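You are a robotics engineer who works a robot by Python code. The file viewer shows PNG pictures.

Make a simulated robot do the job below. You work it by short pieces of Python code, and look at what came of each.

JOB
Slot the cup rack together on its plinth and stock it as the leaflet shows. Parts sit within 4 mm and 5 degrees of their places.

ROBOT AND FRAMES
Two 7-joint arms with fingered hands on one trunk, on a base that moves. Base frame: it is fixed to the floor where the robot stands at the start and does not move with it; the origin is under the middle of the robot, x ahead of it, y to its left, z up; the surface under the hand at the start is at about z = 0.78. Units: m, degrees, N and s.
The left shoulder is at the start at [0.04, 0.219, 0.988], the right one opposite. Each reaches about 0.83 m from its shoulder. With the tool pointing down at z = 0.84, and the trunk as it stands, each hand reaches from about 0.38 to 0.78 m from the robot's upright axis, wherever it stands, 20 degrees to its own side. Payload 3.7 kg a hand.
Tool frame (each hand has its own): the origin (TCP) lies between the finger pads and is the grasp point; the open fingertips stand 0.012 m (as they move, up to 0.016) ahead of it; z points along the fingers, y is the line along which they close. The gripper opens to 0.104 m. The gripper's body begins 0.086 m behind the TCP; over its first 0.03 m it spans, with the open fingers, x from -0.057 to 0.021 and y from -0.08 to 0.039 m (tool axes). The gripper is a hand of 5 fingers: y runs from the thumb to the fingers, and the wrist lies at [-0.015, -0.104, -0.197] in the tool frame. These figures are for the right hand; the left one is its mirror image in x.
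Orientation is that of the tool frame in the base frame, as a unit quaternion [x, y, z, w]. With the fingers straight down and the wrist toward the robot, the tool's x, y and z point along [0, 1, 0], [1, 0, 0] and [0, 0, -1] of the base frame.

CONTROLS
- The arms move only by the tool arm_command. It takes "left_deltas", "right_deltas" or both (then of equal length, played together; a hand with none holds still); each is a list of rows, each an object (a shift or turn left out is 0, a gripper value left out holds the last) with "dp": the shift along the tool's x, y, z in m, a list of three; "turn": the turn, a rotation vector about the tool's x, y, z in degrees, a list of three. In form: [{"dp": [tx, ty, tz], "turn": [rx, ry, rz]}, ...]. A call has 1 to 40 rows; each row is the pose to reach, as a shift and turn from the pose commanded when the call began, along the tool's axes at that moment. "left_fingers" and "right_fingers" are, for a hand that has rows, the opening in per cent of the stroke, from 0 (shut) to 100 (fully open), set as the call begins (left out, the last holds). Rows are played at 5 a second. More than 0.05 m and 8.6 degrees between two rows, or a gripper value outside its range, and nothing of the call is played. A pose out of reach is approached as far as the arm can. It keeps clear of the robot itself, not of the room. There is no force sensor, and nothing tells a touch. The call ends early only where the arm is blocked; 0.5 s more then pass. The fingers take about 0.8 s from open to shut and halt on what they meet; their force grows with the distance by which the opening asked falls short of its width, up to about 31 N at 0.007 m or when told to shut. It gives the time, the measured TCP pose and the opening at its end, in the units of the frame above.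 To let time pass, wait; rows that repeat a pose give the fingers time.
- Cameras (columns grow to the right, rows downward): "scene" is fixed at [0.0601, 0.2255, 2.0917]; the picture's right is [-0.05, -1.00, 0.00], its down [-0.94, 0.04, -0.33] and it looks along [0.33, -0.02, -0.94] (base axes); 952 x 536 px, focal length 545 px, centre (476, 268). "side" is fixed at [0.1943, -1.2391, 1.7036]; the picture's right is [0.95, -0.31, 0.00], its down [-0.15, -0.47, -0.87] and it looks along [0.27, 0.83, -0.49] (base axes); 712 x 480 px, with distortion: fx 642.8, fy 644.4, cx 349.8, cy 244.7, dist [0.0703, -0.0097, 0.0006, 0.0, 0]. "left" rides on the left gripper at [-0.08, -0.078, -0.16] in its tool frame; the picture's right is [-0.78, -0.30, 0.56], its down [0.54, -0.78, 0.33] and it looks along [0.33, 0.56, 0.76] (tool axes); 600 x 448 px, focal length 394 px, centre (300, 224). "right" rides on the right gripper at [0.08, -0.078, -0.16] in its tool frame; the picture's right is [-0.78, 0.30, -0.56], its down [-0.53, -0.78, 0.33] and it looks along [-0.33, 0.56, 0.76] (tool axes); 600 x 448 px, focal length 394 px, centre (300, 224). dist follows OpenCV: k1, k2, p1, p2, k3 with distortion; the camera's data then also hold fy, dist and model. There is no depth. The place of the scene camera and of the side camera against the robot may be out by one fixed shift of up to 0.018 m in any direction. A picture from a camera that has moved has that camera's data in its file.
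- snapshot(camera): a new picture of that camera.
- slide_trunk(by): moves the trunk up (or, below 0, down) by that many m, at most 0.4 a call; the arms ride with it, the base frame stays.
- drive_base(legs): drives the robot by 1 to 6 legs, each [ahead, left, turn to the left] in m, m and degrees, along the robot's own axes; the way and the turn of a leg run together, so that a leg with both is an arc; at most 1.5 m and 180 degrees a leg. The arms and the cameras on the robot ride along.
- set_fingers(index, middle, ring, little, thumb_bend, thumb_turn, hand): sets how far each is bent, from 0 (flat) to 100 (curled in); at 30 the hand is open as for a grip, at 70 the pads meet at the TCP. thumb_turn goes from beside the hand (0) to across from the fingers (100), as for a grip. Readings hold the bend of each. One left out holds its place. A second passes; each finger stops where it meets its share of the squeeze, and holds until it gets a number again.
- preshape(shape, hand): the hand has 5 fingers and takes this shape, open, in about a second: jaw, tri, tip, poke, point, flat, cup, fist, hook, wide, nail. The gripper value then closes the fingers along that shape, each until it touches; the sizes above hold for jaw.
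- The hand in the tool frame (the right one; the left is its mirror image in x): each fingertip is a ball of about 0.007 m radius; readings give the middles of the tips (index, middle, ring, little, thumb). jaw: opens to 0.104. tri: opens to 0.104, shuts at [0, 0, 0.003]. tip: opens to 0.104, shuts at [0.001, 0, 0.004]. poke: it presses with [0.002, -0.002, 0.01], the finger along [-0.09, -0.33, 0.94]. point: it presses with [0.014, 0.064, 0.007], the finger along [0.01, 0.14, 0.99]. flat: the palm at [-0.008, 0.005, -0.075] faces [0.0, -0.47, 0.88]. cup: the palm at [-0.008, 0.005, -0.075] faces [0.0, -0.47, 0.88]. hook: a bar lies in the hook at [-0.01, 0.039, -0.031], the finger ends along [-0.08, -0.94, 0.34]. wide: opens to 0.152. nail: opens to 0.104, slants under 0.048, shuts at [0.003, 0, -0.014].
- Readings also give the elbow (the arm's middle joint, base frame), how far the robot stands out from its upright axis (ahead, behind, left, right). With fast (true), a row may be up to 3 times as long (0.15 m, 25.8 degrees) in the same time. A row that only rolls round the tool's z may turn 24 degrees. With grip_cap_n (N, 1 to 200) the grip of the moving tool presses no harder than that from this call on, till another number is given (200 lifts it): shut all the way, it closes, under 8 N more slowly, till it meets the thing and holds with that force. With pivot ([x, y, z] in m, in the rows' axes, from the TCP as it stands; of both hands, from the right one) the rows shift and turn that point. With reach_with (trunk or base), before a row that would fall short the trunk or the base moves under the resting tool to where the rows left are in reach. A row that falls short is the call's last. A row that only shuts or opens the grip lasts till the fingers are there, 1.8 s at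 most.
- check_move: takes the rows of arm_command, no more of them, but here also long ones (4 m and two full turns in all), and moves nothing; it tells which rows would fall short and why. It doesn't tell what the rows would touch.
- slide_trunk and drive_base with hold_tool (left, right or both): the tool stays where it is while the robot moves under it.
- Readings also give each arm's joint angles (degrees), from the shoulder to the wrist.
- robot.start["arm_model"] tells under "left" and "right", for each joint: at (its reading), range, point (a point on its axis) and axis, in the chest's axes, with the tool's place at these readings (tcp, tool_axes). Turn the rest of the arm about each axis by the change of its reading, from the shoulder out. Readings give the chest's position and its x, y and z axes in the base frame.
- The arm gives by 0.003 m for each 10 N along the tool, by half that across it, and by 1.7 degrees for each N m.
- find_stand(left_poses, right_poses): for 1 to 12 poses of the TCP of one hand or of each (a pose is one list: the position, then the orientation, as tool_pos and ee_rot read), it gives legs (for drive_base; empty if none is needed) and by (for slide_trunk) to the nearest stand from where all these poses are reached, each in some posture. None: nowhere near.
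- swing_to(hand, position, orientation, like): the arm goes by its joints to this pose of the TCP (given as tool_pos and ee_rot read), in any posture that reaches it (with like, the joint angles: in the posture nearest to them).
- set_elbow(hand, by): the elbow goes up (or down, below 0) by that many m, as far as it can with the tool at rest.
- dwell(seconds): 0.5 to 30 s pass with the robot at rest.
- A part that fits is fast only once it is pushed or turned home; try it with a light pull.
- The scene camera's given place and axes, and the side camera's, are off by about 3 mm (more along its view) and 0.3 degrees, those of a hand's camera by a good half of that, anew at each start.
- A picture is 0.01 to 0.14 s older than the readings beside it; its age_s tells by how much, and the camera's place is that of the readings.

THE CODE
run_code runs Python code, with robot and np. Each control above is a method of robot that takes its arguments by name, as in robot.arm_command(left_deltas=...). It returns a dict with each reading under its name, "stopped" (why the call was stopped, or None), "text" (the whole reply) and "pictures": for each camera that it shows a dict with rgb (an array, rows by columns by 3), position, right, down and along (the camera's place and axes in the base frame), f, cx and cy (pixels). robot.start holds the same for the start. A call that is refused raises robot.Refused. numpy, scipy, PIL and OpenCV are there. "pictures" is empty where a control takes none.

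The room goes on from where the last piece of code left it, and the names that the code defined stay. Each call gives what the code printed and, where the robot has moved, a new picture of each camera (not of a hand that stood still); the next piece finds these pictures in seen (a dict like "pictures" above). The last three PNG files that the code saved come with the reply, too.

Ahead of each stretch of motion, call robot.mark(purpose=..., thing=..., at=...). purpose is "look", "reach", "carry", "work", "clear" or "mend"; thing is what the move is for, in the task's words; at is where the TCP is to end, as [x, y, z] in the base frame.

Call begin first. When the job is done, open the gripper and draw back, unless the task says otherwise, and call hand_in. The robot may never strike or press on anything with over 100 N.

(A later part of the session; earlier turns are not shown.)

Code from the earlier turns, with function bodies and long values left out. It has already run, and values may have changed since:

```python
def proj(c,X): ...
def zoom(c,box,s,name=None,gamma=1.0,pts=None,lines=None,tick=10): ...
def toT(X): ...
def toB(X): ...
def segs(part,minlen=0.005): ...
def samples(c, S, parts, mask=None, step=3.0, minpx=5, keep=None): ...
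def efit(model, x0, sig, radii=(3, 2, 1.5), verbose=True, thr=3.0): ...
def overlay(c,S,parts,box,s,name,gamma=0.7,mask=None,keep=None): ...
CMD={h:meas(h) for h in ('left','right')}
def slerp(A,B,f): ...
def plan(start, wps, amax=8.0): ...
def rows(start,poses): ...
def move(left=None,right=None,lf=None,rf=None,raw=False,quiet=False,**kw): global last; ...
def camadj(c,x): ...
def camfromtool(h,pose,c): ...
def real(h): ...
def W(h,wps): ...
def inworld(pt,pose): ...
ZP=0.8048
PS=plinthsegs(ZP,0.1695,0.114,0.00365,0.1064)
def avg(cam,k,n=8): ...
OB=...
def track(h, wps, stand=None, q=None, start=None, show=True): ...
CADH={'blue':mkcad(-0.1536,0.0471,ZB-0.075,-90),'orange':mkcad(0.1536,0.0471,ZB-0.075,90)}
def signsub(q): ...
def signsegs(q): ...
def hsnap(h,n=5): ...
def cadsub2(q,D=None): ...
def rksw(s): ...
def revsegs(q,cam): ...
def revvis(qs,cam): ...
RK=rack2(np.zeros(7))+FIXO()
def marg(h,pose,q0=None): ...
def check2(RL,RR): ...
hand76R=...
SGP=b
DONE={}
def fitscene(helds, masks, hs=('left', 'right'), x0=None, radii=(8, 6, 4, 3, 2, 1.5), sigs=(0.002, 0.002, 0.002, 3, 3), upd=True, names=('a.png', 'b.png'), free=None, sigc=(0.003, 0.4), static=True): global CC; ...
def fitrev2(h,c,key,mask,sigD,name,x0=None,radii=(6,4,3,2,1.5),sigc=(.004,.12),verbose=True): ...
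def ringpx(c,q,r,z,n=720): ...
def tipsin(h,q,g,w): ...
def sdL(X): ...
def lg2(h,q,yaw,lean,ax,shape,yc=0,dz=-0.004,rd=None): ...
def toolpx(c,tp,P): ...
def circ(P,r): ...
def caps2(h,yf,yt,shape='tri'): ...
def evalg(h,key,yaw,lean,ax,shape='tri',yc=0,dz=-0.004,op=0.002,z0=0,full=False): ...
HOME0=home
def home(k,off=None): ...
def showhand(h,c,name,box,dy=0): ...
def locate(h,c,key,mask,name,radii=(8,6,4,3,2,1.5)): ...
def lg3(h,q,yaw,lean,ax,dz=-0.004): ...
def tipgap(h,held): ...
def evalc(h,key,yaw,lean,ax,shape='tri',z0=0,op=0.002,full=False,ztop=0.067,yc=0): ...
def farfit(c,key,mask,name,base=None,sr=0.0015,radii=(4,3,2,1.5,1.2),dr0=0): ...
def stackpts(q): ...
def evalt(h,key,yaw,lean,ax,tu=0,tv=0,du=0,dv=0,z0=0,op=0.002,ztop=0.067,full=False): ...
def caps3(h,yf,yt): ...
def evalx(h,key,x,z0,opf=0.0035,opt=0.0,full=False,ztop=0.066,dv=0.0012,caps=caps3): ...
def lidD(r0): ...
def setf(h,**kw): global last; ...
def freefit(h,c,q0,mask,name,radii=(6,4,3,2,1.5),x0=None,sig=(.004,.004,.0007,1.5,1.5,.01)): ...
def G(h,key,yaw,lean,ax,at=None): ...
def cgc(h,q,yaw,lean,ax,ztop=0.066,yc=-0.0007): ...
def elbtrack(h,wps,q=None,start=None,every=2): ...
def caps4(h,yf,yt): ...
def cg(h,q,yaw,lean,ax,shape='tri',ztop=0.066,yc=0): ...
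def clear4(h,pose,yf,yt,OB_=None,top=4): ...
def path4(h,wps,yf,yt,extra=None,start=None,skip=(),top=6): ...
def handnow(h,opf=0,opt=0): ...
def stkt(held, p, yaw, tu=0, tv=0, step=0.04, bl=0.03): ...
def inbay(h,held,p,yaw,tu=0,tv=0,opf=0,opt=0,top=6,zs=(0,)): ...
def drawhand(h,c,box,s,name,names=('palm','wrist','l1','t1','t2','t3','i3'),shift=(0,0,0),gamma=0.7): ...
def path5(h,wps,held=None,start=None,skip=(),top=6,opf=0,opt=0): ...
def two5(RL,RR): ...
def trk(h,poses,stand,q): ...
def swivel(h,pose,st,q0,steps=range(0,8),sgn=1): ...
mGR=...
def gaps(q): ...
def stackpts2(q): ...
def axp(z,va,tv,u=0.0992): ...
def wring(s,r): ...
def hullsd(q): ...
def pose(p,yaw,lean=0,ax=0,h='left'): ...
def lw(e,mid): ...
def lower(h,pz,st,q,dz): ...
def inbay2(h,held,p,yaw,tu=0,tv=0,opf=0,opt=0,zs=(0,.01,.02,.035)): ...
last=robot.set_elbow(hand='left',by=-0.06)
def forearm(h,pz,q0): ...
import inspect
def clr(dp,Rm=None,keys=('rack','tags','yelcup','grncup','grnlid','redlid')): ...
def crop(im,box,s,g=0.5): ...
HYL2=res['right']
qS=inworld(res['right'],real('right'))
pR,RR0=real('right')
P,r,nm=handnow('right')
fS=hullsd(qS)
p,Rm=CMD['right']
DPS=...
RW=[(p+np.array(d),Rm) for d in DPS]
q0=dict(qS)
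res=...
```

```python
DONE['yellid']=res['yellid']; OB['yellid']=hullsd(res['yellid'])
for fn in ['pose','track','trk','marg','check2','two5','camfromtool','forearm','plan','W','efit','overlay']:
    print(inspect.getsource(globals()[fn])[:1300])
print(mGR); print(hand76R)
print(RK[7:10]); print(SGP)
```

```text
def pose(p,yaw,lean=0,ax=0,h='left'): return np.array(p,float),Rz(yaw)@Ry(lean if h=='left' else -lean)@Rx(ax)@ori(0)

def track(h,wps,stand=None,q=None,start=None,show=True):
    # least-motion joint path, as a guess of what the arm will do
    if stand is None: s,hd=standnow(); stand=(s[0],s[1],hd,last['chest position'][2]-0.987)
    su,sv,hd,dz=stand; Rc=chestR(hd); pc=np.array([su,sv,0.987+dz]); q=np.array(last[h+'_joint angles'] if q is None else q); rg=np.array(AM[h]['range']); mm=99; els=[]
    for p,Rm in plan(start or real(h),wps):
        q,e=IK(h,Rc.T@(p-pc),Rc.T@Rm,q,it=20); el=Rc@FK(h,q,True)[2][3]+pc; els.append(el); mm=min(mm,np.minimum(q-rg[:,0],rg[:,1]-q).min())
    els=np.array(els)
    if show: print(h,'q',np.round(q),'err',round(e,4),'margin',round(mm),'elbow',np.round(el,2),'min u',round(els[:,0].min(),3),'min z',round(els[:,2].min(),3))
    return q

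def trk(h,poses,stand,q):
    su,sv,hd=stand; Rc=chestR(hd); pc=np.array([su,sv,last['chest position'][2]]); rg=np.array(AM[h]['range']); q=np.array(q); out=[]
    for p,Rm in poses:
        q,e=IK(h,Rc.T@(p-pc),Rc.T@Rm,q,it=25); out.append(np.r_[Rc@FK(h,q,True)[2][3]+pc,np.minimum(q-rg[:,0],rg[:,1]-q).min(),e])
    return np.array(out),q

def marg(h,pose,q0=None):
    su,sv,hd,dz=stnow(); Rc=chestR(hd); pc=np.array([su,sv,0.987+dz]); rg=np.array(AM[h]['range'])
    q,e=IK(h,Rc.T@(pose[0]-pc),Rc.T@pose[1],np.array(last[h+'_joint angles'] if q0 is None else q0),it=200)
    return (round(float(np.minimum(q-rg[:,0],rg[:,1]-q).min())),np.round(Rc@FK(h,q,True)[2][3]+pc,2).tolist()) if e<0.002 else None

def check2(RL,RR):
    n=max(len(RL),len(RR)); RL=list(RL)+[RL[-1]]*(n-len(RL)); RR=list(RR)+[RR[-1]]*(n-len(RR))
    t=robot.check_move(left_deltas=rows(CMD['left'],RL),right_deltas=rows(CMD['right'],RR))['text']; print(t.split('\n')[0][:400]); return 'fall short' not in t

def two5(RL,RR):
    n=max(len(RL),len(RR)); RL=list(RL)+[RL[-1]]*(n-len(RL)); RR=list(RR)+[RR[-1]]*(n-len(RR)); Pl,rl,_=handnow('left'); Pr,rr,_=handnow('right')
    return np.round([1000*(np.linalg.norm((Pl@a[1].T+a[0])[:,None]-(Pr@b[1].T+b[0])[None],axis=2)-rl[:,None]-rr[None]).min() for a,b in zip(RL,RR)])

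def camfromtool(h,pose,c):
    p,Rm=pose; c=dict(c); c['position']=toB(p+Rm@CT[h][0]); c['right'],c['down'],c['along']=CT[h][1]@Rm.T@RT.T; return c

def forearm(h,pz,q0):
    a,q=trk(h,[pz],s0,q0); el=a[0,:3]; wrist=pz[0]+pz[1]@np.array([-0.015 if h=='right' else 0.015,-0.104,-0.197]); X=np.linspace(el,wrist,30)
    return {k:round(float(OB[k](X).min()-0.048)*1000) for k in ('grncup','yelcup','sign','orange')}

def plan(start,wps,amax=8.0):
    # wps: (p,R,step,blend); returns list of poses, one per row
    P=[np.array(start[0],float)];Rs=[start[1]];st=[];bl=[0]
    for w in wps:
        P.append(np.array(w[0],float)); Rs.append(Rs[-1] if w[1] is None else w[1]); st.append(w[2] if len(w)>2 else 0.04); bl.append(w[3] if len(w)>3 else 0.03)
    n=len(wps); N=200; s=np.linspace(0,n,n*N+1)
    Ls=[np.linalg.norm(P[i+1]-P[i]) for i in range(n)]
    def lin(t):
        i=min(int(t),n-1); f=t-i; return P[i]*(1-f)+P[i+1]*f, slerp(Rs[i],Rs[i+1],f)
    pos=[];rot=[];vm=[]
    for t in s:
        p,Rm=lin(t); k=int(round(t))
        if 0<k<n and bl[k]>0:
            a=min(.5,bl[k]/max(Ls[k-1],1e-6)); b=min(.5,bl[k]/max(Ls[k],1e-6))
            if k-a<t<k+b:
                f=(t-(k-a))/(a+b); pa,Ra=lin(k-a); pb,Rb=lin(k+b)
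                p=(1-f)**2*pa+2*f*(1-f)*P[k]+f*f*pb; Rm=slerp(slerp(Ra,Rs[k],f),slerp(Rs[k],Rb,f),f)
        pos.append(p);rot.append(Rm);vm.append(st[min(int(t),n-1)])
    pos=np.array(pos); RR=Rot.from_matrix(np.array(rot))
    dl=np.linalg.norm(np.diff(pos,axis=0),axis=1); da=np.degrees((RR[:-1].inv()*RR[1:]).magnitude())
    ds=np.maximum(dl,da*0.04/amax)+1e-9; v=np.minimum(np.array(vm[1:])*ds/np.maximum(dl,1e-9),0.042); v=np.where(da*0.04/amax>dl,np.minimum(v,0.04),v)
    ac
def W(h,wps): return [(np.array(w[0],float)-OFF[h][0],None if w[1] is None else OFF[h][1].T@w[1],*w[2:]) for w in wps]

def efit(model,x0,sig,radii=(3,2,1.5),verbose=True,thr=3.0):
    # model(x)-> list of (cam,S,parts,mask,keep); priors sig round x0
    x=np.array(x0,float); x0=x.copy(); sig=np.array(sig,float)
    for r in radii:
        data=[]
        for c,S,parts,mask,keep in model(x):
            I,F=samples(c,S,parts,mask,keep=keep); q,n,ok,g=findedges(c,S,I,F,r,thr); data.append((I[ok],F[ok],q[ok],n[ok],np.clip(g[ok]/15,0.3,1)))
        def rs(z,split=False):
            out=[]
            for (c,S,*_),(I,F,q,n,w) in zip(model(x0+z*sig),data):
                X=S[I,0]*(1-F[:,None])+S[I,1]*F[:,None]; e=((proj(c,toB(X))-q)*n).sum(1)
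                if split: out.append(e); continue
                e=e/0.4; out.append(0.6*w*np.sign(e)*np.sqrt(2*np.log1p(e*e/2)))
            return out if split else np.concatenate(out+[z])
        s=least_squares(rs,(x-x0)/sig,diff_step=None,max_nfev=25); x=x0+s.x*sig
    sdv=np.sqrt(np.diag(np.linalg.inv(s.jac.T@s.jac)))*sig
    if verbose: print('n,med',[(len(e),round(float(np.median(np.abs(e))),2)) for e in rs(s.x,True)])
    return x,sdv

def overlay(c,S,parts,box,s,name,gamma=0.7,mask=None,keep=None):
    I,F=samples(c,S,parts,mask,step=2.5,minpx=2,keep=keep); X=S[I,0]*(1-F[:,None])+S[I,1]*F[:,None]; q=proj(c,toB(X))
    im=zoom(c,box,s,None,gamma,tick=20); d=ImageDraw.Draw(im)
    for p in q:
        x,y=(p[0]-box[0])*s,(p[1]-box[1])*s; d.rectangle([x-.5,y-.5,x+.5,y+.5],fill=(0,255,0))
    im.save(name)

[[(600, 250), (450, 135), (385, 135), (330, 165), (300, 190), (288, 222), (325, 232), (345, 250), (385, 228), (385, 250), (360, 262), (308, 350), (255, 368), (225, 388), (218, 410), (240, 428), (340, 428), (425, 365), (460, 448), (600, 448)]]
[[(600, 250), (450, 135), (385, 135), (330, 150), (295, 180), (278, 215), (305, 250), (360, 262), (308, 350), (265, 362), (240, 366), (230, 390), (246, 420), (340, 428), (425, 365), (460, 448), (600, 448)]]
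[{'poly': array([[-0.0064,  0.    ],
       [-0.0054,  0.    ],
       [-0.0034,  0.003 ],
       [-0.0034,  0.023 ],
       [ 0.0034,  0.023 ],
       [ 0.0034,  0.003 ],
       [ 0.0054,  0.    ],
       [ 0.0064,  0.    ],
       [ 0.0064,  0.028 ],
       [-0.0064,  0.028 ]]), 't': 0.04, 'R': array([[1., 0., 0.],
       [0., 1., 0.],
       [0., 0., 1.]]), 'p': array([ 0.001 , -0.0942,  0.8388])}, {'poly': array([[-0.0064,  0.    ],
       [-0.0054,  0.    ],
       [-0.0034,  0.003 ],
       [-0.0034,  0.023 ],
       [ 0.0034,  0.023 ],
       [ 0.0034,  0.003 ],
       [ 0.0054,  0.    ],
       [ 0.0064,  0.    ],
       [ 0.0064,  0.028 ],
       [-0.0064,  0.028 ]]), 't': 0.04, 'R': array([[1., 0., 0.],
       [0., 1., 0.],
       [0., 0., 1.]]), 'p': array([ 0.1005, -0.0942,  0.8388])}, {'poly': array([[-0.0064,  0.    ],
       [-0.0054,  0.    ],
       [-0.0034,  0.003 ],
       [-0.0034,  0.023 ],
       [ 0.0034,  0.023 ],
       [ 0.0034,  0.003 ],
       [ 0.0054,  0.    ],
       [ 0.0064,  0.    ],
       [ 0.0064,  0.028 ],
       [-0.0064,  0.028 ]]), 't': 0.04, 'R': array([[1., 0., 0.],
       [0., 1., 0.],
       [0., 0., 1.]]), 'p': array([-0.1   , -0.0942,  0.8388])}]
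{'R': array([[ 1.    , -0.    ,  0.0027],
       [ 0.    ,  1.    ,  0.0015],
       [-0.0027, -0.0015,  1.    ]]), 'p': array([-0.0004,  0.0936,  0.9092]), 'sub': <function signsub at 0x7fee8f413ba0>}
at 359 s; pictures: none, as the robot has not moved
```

```python
import cv2
c0=hsnap('right',1)
mk=np.zeros((448,600),np.uint8); cv2.fillPoly(mk,[np.array([(600,240),(450,125),(385,125),(320,135),(280,165),(262,205),(295,250),(350,265),(300,350),(255,365),(215,385),(210,420),(240,448),(600,448)],np.int32)],1)
KP=[]
for k,q in DONE.items():
    rr=0.033 if q['kind']=='lid' else 0.025
    for a in range(0,360,60): KP.append(q['p']+[rr*np.cos(np.radians(a)),rr*np.sin(np.radians(a)),q['D']['zt']])
for u in (-0.12,-0.08,-0.02,0.02,0.08,0.12): KP.append([u,-0.0942,0.8668])
for u in (-0.16,0.16):
    for v in (-0.1,0,0.1): KP.append([u,v,0.87 if v<0 else 0.93])
KP=np.array(KP); KB=toB(KP)
qn=np.array(last['right_joint angles']); out=[]
for yaw in (45,60,75,90,105):
  for ax in (0,15,30):
    for u in (0.1,0.15,0.2,0.25):
      for v in (-0.16,-0.11,-0.06,0.0):
        for z in (1.0,1.05,1.1):
            pz=pose([u,v,z],yaw,0,ax,'right'); c=camfromtool('right',pz,c0); px=proj(c,KB)
            ok=(px[:,0]>8)&(px[:,0]<592)&(px[:,1]>8)&(px[:,1]<440); ii=np.clip(px.astype(int),0,[599,447]); ok&=mk[ii[:,1],ii[:,0]]==0
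            if ok.mean()<0.9: continue
            out.append((round(ok.mean(),2),round(float(np.linalg.norm(toT(np.array(c['position']))-[0,0,0.9])),3),yaw,ax,u,v,z))
out.sort(key=lambda o:(-o[0],o[1])); print(len(out))
n=0
for o in out[:60]:
    pz=pose(o[4:],o[2],0,o[3],'right'); m=marg('right',pz)
    if m and m[0]>=8: print(o,m,np.round(pz[1][:,2],2)); n+=1
    if n>=18: break
```

```text
39
(np.float64(0.98), 0.416, 60, 0, 0.15, 0.0, 1.1) (26, [0.53, -0.1, 1.24]) [ 0.  0. -1.]
(np.float64(0.98), 0.44, 60, 15, 0.25, 0.0, 1.05) (16, [0.64, -0.22, 1.21]) [-0.22  0.13 -0.97]
(np.float64(0.98), 0.473, 75, 30, 0.2, -0.06, 1.1) (10, [0.64, -0.24, 1.2]) [-0.48  0.13 -0.87]
(np.float64(0.96), 0.457, 75, 15, 0.2, 0.0, 1.1) (25, [0.6, -0.17, 1.21]) [-0.25  0.07 -0.97]
(np.float64(0.96), 0.466, 90, 30, 0.2, 0.0, 1.1) (34, [0.6, -0.18, 1.17]) [-0.5   0.   -0.87]
(np.float64(0.96), 0.49, 75, 15, 0.25, 0.0, 1.1) (25, [0.63, -0.2, 1.21]) [-0.25  0.07 -0.97]
(np.float64(0.96), 0.491, 75, 30, 0.25, 0.0, 1.1) (24, [0.64, -0.24, 1.2]) [-0.48  0.13 -0.87]
(np.float64(0.96), 0.509, 75, 30, 0.25, -0.06, 1.1) (12, [0.66, -0.28, 1.23]) [-0.48  0.13 -0.87]
(np.float64(0.94), 0.428, 75, 15, 0.25, 0.0, 1.0) (27, [0.63, -0.21, 1.19]) [-0.25  0.07 -0.97]
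(np.float64(0.94), 0.458, 75, 15, 0.25, 0.0, 1.05) (25, [0.63, -0.21, 1.2]) [-0.25  0.07 -0.97]
(np.float64(0.94), 0.462, 75, 30, 0.25, 0.0, 1.05) (26, [0.64, -0.24, 1.19]) [-0.48  0.13 -0.87]
(np.float64(0.94), 0.474, 60, 15, 0.25, 0.0, 1.1) (16, [0.63, -0.22, 1.22]) [-0.22  0.13 -0.97]
(np.float64(0.94), 0.504, 90, 30, 0.25, 0.0, 1.1) (27, [0.63, -0.21, 1.18]) [-0.5   0.   -0.87]
(np.float64(0.92), 0.387, 75, 30, 0.15, 0.0, 1.05) (24, [0.59, -0.17, 1.16]) [-0.48  0.13 -0.87]
(np.float64(0.92), 0.397, 60, 0, 0.1, 0.0, 1.1) (30, [0.48, -0.08, 1.25]) [ 0.  0. -1.]
(np.float64(0.92), 0.407, 60, 15, 0.2, 0.0, 1.05) (16, [0.61, -0.18, 1.19]) [-0.22  0.13 -0.97]
(np.float64(0.92), 0.423, 75, 30, 0.2, 0.0, 1.05) (24, [0.62, -0.21, 1.17]) [-0.48  0.13 -0.87]
(np.float64(0.92), 0.425, 75, 0, 0.15, 0.0, 1.1) (31, [0.53, -0.1, 1.23]) [ 0.  0. -1.]
at 359 s; pictures: none, as the robot has not moved
```

```python
pe=pose([0.24,-0.01,1.04],66,0,15,'right'); pR=real('right')
wr=[(np.array([0.035,-0.105,0.985]),slerp(pR[1],pe[1],0.2),0.04,0.04),(np.array([0.15,-0.085,1.035]),slerp(pR[1],pe[1],0.65),0.04,0.05),(pe[0],pe[1],0.04,0.0)]
path5('right',wr,opf=0.017,opt=0.012)
track('right',wr)
pL=real('left'); wl=[(pL[0]+np.array([0,0,0.04]),pL[1],0.01,0)]
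path5('left',wl,opf=0.023,opt=0.014); track('left',wl)
RRr=plan(CMD['right'],W('right',wr)); RLl=plan(CMD['left'],W('left',wl))
print(two5(RLl,RRr)); check2(RLl,RRr)
for pz in plan(real('right'),wr)[::3]: print(forearm('right',pz,last['right_joint angles']),end=' ')
c=camfromtool('right',pe,c0); px=proj(c,KB); print(np.round(px.min(0)),np.round(px.max(0)))
```

```text
right 11 rows [(24.9, 'rack', 't3', 0), (51.9, 'grnlid', 't3', 0), (52.4, 'yellid', 't3', 0), (62.8, 'grncup', 't3', 0), (66.9, 'yelcup', 't3', 0), (73.4, 'tags', 'm3', 0)]
right q [ 69.  75. -73. 126.  89. -39.  -7.] err 0.0 margin 15 elbow [ 0.63 -0.22  1.2 ] min u 0.365 min z 1.144
left 5 rows [(42.5, 'blue', 'i2', 0), (56.9, 'rack', 'i3', 0), (94.6, 'redcup', 'i1', 0), (120.6, 'redlid', 'i3', 0), (129.1, 'wall', 'l3', 0), (138.4, 'tags', 't3', 0)]
left q [ 21.  42. -10. 129.  30. -99.  14.] err 0.0001 margin 15 elbow [-0.3  -0.38  1.02] min u -0.303 min z 1.01
[ 88.  87.  95. 113. 136. 161. 192. 231. 271. 302. 314.]
every row is in reach
{'grncup': 99, 'yelcup': 124, 'sign': 98, 'orange': 157} {'grncup': 164, 'yelcup': 223, 'sign': 181, 'orange': 206} {'grncup': 235, 'yelcup': 314, 'sign': 266, 'orange': 248} {'grncup': 286, 'yelcup': 376, 'sign': 323, 'orange': 279} [30. 28.] [313. 279.]
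at 359 s; pictures: scene, side
```

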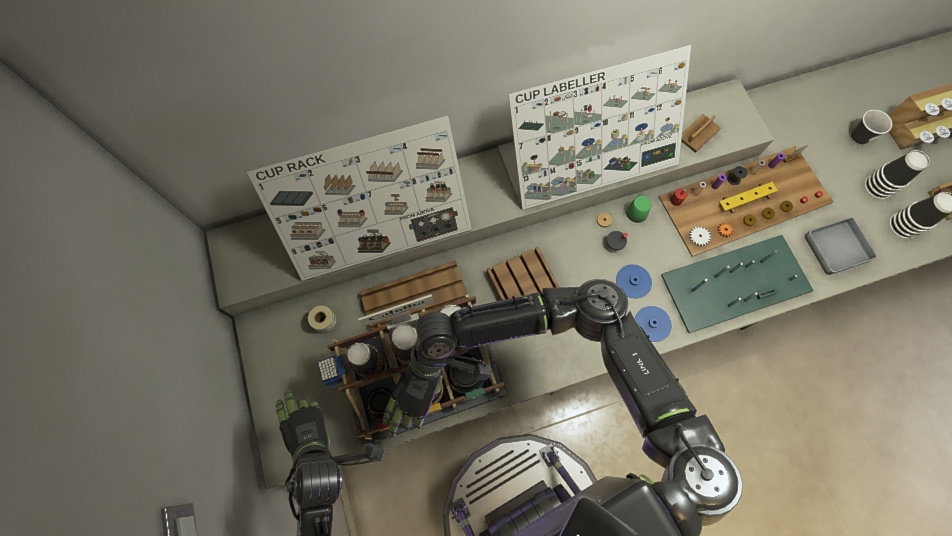

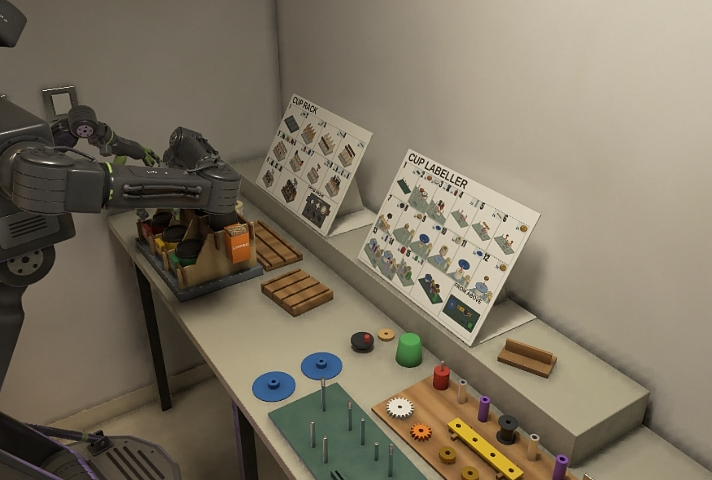

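```python
robot.mark(purpose='clear',thing='cup rack',at=[float(x) for x in toB(pe[0])])
move(left=RLl,right=RRr,raw=True,lf=100,rf=100)
cR=hsnap('right',8); zoom(cR,(0,0,400,330),3,'a.png',gamma=0.6,tick=20)
```

```text
rows 11
t 362.6 stopped None
left p [-0.2279 -0.0723  0.9983] err mm [-0.9 -1.6  0.5] deg [ 0.25 -0.62  0.24] w 0.098 bend [30.0, 30.0, 95.0, 96.0, 34.0, 97.0] q [  20.   43.   -9.  130.   31. -100.   14.] elb [-0.3  -0.39  1.02]
right p [ 0.2373 -0.0111  1.0446] err mm [-2.5 -1.4  1.3] deg [-0.12 -0.    0.32] w 0.0976 bend [31.0, 30.0, 95.0, 96.0, 34.0, 97.0] q [ 69.  74. -72. 127.  90. -40.  -7.] elb [ 0.63 -0.22  1.2 ]
at 368 s; pictures: scene, right, left, side, a.png
```

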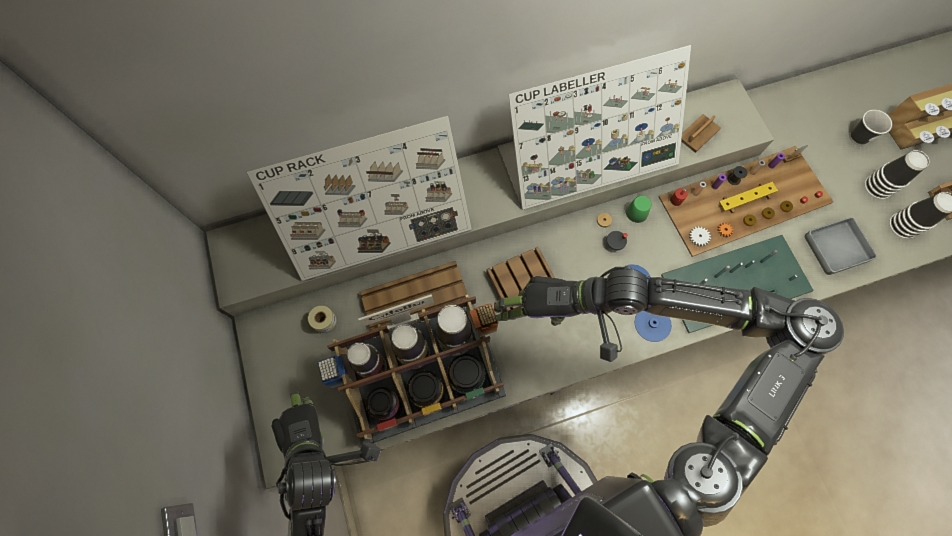

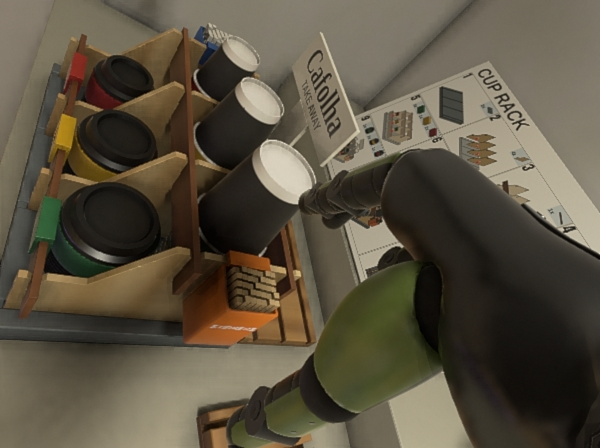

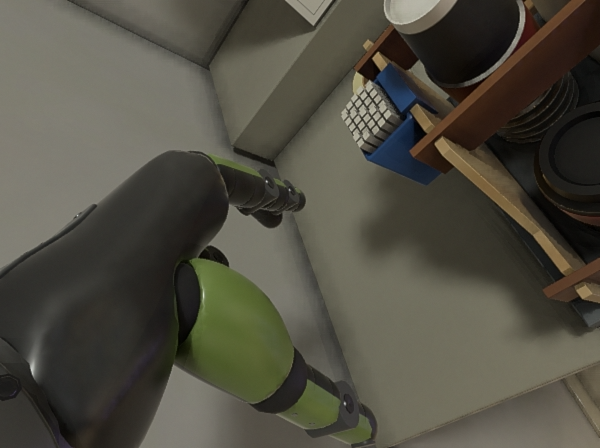

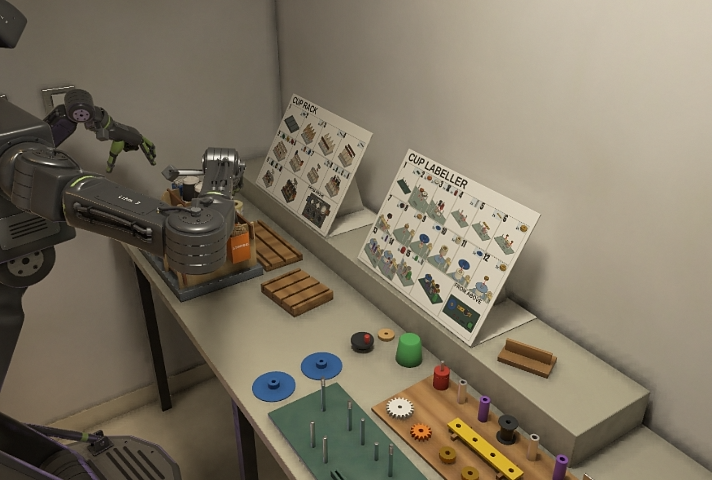

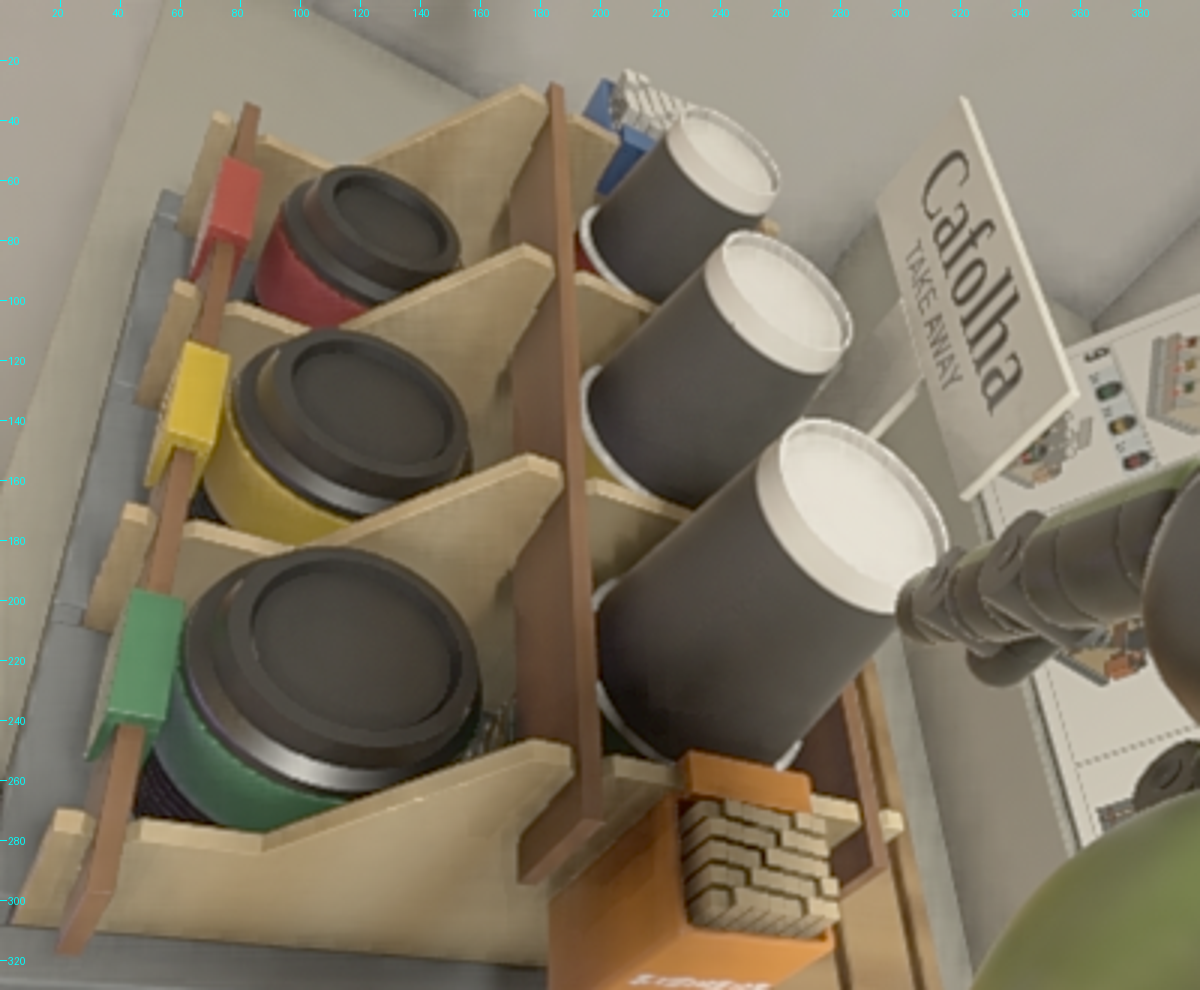

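```python
mFR=[[(600,240),(450,135),(385,140),(330,165),(292,195),(300,222),(335,234),(385,228),(350,265),(300,350),(255,378),(220,410),(222,448),(600,448)]]
mFL=[[(0,240),(150,140),(215,140),(270,160),(310,195),(290,232),(240,232),(250,265),(300,340),(350,375),(385,410),(380,448),(0,448)]]
fr={k:DONE[k] for k in DONE}
res=fitscene({}, {'right':mFR,'left':mFL},hs=('right','left'),names=('a.png','b.png'),radii=(6,4,3,2,1.5),sigc=(.003,.4),free=fr,upd=False)
for k,q in res.items(): print(k,np.round((q['p'][:2]-np.array(HOME0(k)['p'] if isinstance(HOME0(k),dict) else HOME0(k))[:2])*1000,1))
```

```text
n,med [(1821, 0.31), (1381, 0.16)]
redcup bottom [-0.102   0.0469  0.8051] axis [-0.03 -0.06] slip [-0.  -0.6  0.3] sd [0.1 0.2 0.2]
grncup bottom [0.1004 0.0461 0.8053] axis [ 0.17 -0.24] slip [ 0.6 -0.6  0.5] sd [0.5 0.5 0.4]
yelcup bottom [-0.0038  0.047   0.8046] axis [-0.02 -0.01] slip [-2.6 -0.6 -0.2] sd [0.8 0.6 0.5]
grnlid bottom [ 0.0965 -0.0464  0.8055] axis [ 0.03 -0.04] slip [-2.   0.1  0.7] sd [0.4 0.2 0.3]
redlid bottom [-0.0985 -0.0467  0.8053] axis [0.14 0.02] slip [0.8 0.5 0.5] sd [0.2 0.2 0.3]
yellid bottom [-0.0012 -0.0472  0.8052] axis [-0.04  0.13] slip [-0.8  0.3 -0.1] sd [0.6 0.3 0.5]
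sway 0.01
redcup [-2.  -0.2]
grncup [ 0.4 -1. ]
yelcup [-3.8 -0.1]
grnlid [-3.5  0.7]
redlid [1.5 0.4]
yellid [-1.2 -0.1]
at 374 s; pictures: a.png, b.png
```

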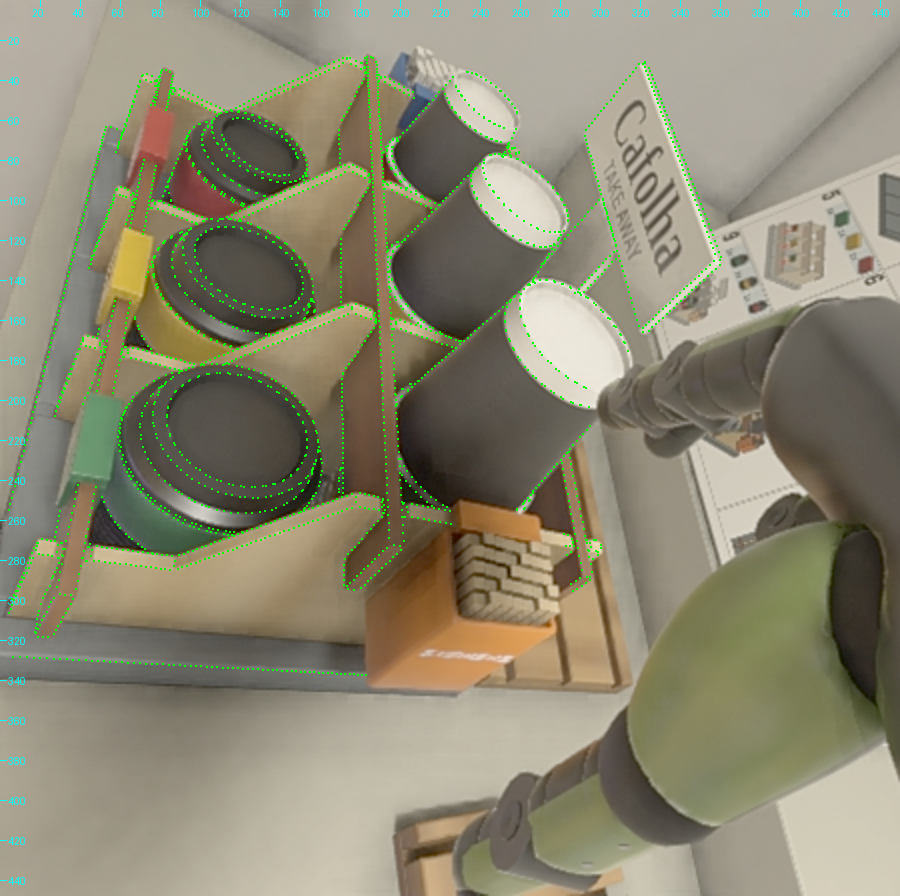

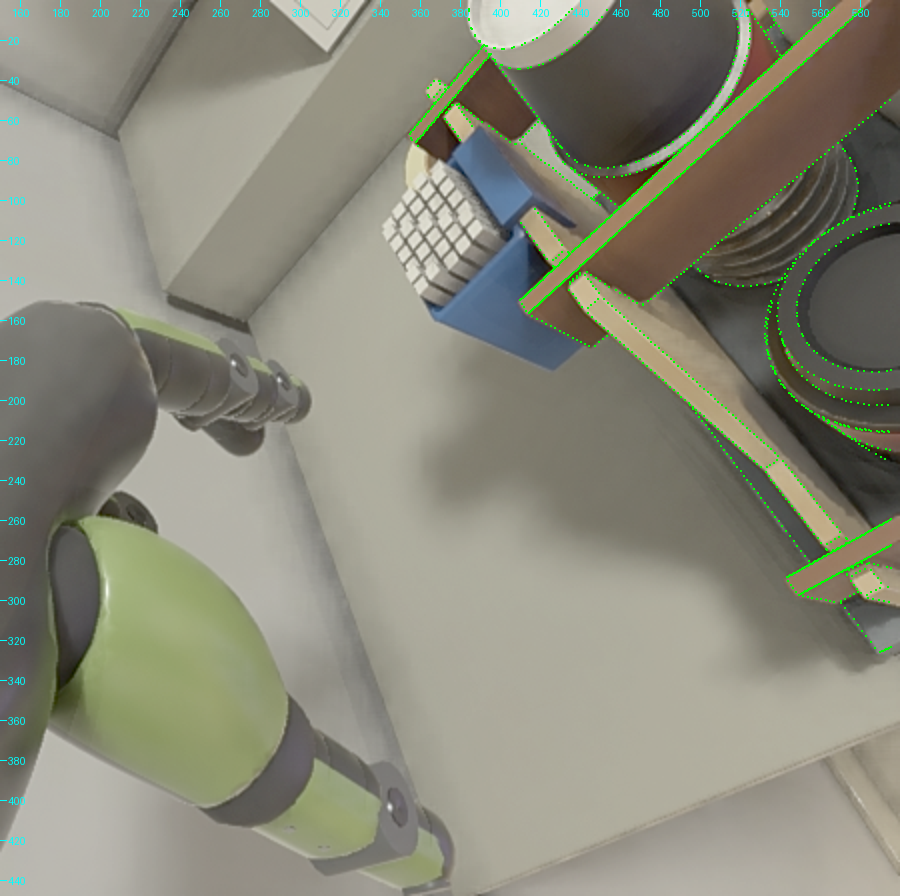

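```python
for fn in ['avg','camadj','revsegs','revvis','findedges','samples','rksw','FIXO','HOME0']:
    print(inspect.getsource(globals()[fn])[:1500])
cS=avg('scene','sc',24)
print(toT(np.array(cS['position'])))
zoom(cS,(310,280,520,450),6,'a.png',gamma=0.55,tick=20)
for k,q in DONE.items(): print(k,{a:round(float(b),4) for a,b in q['D'].items()})
```

```text
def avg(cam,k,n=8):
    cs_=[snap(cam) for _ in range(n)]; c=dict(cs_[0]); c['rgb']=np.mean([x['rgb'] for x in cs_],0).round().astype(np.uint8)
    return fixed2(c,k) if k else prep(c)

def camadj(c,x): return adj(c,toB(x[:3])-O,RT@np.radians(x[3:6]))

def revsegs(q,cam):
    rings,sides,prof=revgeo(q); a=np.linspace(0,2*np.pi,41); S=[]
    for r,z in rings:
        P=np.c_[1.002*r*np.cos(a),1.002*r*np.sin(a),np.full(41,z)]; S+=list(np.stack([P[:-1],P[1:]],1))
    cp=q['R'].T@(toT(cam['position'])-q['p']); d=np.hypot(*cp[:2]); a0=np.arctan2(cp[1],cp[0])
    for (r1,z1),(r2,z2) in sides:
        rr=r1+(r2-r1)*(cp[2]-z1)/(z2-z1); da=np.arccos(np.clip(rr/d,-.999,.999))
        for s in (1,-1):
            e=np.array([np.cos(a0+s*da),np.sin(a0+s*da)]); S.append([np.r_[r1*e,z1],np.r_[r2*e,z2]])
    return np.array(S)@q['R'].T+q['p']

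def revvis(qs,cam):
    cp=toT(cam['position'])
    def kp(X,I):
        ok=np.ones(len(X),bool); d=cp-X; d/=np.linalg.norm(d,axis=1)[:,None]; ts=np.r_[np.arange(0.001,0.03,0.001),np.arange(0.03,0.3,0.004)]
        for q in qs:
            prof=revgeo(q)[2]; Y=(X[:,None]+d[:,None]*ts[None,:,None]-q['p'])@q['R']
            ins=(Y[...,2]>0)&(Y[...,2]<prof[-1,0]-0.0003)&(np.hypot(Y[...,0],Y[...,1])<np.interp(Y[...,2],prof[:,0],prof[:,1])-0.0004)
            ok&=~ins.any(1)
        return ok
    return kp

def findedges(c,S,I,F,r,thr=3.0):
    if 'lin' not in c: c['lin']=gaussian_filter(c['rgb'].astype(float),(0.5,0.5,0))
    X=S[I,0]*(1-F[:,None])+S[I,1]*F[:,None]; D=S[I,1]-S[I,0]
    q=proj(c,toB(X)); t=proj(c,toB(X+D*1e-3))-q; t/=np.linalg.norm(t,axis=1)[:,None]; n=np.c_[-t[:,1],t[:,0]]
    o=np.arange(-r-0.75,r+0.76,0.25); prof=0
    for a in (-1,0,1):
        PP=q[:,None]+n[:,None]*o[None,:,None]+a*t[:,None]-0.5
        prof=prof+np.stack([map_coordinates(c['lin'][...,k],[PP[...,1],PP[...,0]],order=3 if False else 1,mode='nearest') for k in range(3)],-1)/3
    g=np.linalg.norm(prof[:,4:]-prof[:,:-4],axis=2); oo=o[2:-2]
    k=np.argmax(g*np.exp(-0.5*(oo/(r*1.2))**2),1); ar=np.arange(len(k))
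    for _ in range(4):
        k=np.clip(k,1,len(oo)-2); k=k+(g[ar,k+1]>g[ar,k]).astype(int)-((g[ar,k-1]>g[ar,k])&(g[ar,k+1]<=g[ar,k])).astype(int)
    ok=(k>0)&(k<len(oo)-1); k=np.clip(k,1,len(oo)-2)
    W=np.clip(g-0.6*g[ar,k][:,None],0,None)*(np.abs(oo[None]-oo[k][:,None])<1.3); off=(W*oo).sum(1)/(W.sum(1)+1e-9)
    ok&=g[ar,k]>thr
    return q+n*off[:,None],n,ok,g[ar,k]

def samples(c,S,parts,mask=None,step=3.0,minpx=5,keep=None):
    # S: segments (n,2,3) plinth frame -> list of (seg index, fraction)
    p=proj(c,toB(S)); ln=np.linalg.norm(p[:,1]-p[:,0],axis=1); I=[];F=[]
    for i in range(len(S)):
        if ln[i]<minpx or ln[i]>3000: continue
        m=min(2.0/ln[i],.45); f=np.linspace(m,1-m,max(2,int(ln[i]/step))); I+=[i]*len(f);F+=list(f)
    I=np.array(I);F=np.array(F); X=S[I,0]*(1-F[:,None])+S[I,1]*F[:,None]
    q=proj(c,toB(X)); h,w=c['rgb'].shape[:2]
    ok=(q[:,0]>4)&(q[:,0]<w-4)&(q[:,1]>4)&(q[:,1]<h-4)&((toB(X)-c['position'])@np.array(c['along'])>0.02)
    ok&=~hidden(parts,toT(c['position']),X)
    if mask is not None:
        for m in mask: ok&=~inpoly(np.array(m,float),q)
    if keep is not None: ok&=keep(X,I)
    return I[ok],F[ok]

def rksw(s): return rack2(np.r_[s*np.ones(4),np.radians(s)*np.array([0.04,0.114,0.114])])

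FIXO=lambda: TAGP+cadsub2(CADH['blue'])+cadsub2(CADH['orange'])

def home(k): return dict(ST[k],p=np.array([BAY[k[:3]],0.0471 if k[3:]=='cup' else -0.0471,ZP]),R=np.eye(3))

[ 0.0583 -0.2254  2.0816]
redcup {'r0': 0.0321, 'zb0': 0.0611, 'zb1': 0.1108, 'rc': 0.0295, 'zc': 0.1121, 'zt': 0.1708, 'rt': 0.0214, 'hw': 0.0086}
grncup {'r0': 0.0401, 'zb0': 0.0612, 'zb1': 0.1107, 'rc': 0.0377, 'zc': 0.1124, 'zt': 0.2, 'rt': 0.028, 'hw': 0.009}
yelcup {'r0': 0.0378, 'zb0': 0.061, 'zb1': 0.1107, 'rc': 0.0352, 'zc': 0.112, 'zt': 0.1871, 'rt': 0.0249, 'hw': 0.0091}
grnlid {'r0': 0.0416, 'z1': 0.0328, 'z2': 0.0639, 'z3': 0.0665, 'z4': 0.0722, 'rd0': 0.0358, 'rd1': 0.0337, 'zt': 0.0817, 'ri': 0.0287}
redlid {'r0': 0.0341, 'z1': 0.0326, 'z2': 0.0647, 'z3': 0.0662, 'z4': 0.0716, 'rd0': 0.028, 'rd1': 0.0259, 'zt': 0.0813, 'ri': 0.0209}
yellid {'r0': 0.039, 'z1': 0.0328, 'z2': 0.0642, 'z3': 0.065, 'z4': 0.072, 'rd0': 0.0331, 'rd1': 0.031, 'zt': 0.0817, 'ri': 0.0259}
at 391 s; pictures: a.png
```

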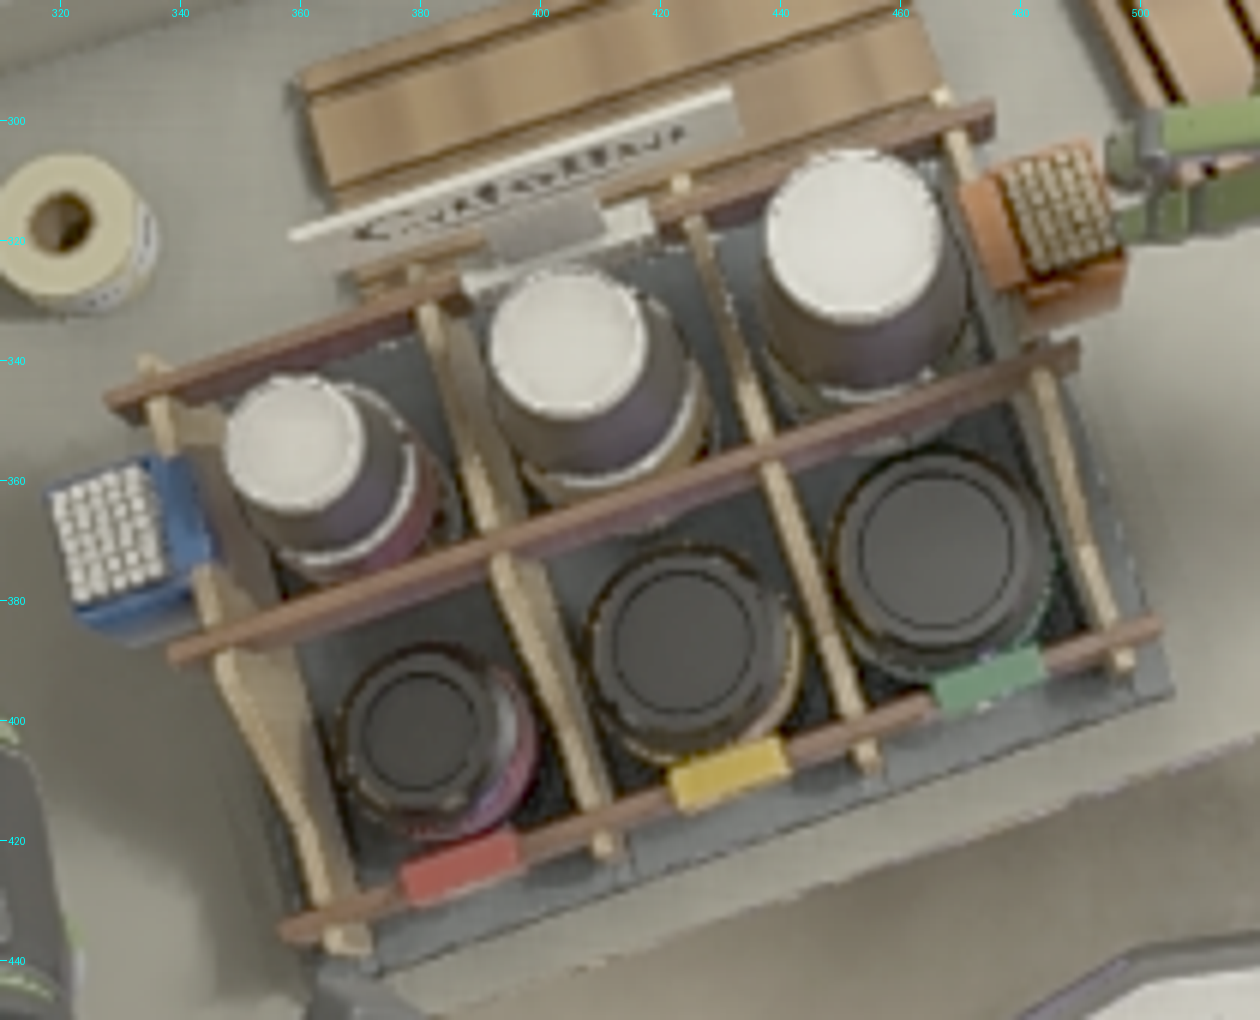

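```python
keys=list(DONE)
def finalfit(cams,masks,radii=(2,1.5,1.2),sigz=0.0003,show=None,tagsfree=True):
    nc=len(cams); nk=len(keys)
    def get(x):
        cc=[camadj(c,x[6*i:6*i+6]) for i,c in enumerate(cams)]; y=x[6*nc:]
        qs=[dict(DONE[k],p=np.r_[DONE[k]['p'][:2],ZP]+y[3*j:3*j+3],R=np.eye(3)) for j,k in enumerate(keys)]
        tg=[dict(t,p=t['p']+np.array([y[3*nk+2*j],0,y[3*nk+2*j+1]])) for j,t in enumerate(RK[7:10])]
        return cc,qs,tg
    def model(x):
        cc,qs,tg=get(x); rk=rksw(x[-1]); S0=np.concatenate([segs(p) for p in rk+tg]+[PS[:4],signsegs(SGP)]); out=[]
        for c,m in zip(cc,masks):
            S=np.concatenate([revsegs(q,c) for q in qs]+[S0]); vis=revvis(qs,c)
            out.append((c,S,rk+tg+cadsub2(CADH['blue'])+cadsub2(CADH['orange'])+signsub(SGP),m,lambda X,I,vis=vis:(X[:,2]>ZP-0.0003)&vis(X,I)))
        return out
    sig=([.003]*3+[.3]*3)*nc+[.004,.004,sigz]*nk+[.003,.001]*3+[.3]
    x,sd=efit(model,np.zeros(len(sig)),sig,radii=radii); cc,qs,tg=get(x); y=x[6*nc:]; s=sd[6*nc:]
    for j,(k,q) in enumerate(zip(keys,qs)): print(k,'off mm',np.round((q['p']-HOME0(k)['p'])*1000,1),'sd',np.round(s[3*j:3*j+3]*1000,1))
    print('tags',[np.round(t['p'],4).tolist() for t in tg],'sway',round(x[-1],2),'cam',np.round(x[:6*nc],4))
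    return model(x),cc,qs
samples0=samples
def samples(c,S,parts,mask=None,step=3.0,minpx=5,keep=None):
    sc=c['rgb'].shape[1]>900
    return samples0(c,S,parts,mask,step=min(step,2.0) if sc else step,minpx=1.2 if sc else min(minpx,3),keep=keep)
mSC=[[(493,285),(560,285),(560,330),(493,330)],[(325,440),(385,435),(385,470),(325,470)]]
M,cc,qs=finalfit([cS],[mSC])
overlay(*M[0][:3],(310,280,520,450),6,'a.png',keep=M[0][4],mask=M[0][3],gamma=0.55)
r=robot.snapshot(camera='right'); print(r['text'][:900])
```

```text
n,med [(3234, 0.28)]
redcup off mm [-2.   0.5  0.1] sd [0.3 0.2 0.3]
grncup off mm [ 0.1 -0.   0.1] sd [0.3 0.2 0.3]
yelcup off mm [-3.1 -0.1 -0. ] sd [0.2 0.2 0.3]
grnlid off mm [-3.9  0.7  0.1] sd [0.2 0.2 0.3]
redlid off mm [-0.2 -4.7 -0. ] sd [0.3 0.2 0.3]
yellid off mm [-1.2 -0.5  0. ] sd [0.2 0.2 0.3]
tags [[0.0004, -0.0942, 0.8391], [0.1005, -0.0942, 0.839], [-0.1003, -0.0942, 0.8388]] sway -0.22 cam [-0.0042  0.0026  0.     -0.2346 -0.1444 -0.0937]
taken
at 393 s; pictures: a.png
```

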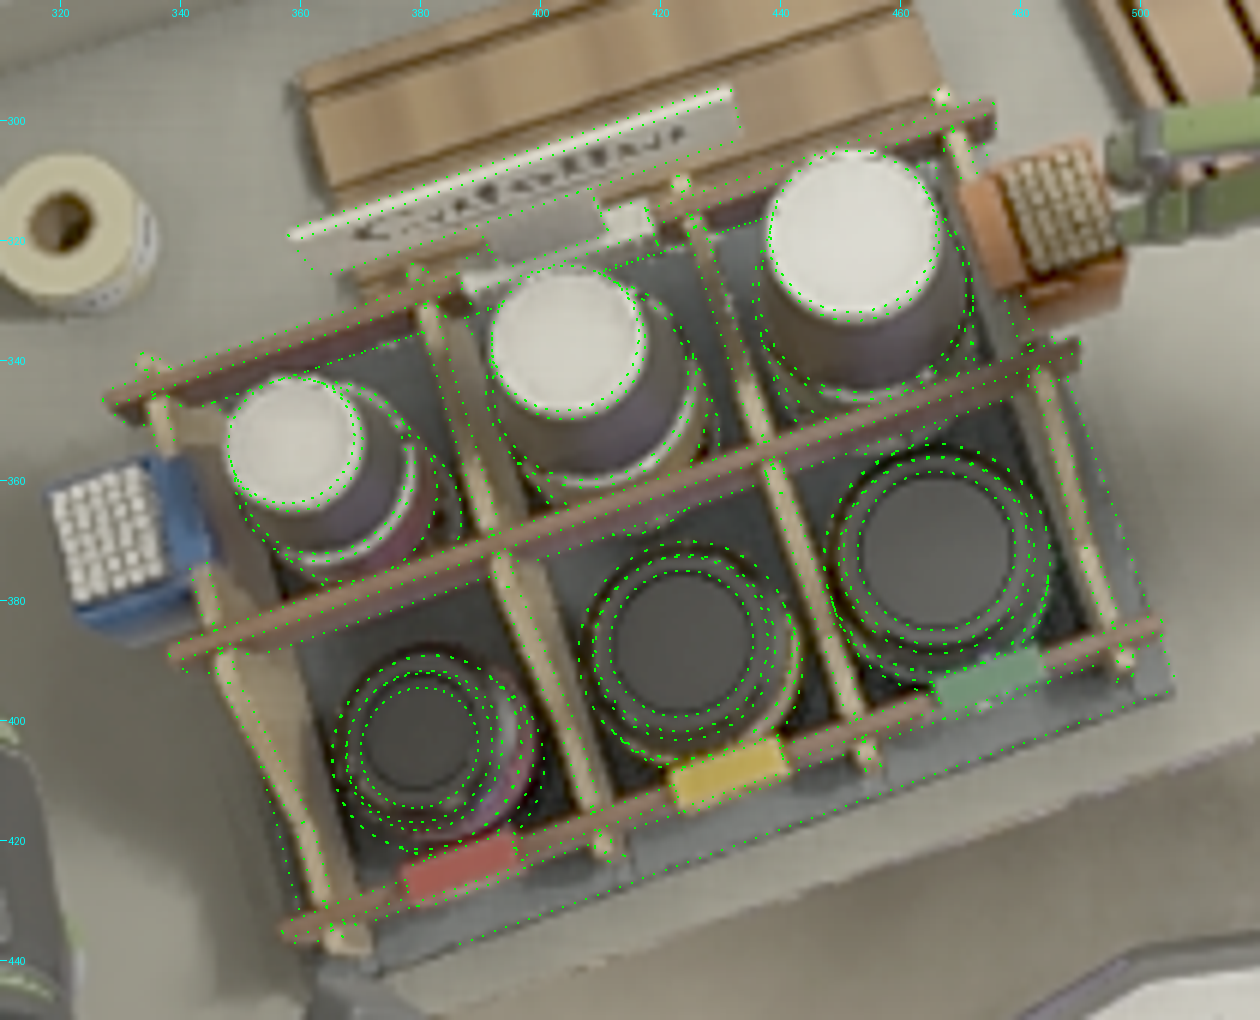

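```python
cR2=hsnap('right',8); cL2=hsnap('left',8)
a=cR['rgb'].astype(float); b=cR2['rgb'].astype(float); b*=a.mean()/b.mean()
d=np.clip(128+4*(b-a),0,255).astype(np.uint8)
zoom(d,(0,0,600,448),2,'a.png',tick=40)
r=robot.snapshot(camera='right'); print({k:v for k,v in r.items() if k not in('pictures',)})
print(r['pictures']['right']['position'], r['pictures']['right']['along'])
print(seen['right']['position'],seen['right']['along'])
print(last['pictures'].keys())
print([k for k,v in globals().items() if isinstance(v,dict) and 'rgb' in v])
```

```text
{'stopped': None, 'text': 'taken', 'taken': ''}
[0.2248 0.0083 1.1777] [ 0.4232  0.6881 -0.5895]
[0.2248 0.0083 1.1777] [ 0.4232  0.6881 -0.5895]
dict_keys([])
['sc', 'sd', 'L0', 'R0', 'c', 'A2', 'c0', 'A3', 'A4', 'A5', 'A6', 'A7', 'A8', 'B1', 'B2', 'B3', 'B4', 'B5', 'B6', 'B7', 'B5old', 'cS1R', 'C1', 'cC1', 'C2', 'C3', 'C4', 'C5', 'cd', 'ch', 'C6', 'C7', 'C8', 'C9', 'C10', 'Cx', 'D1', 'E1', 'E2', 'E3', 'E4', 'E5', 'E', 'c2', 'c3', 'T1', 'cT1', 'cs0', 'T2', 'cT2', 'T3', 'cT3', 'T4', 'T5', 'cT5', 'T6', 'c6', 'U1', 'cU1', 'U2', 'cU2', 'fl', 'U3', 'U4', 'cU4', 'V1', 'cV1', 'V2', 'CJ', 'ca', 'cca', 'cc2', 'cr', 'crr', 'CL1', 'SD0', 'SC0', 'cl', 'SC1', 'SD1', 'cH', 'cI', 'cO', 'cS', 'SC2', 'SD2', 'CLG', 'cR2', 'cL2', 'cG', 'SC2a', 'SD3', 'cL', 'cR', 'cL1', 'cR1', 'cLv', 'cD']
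at 406 s; pictures: a.png
```

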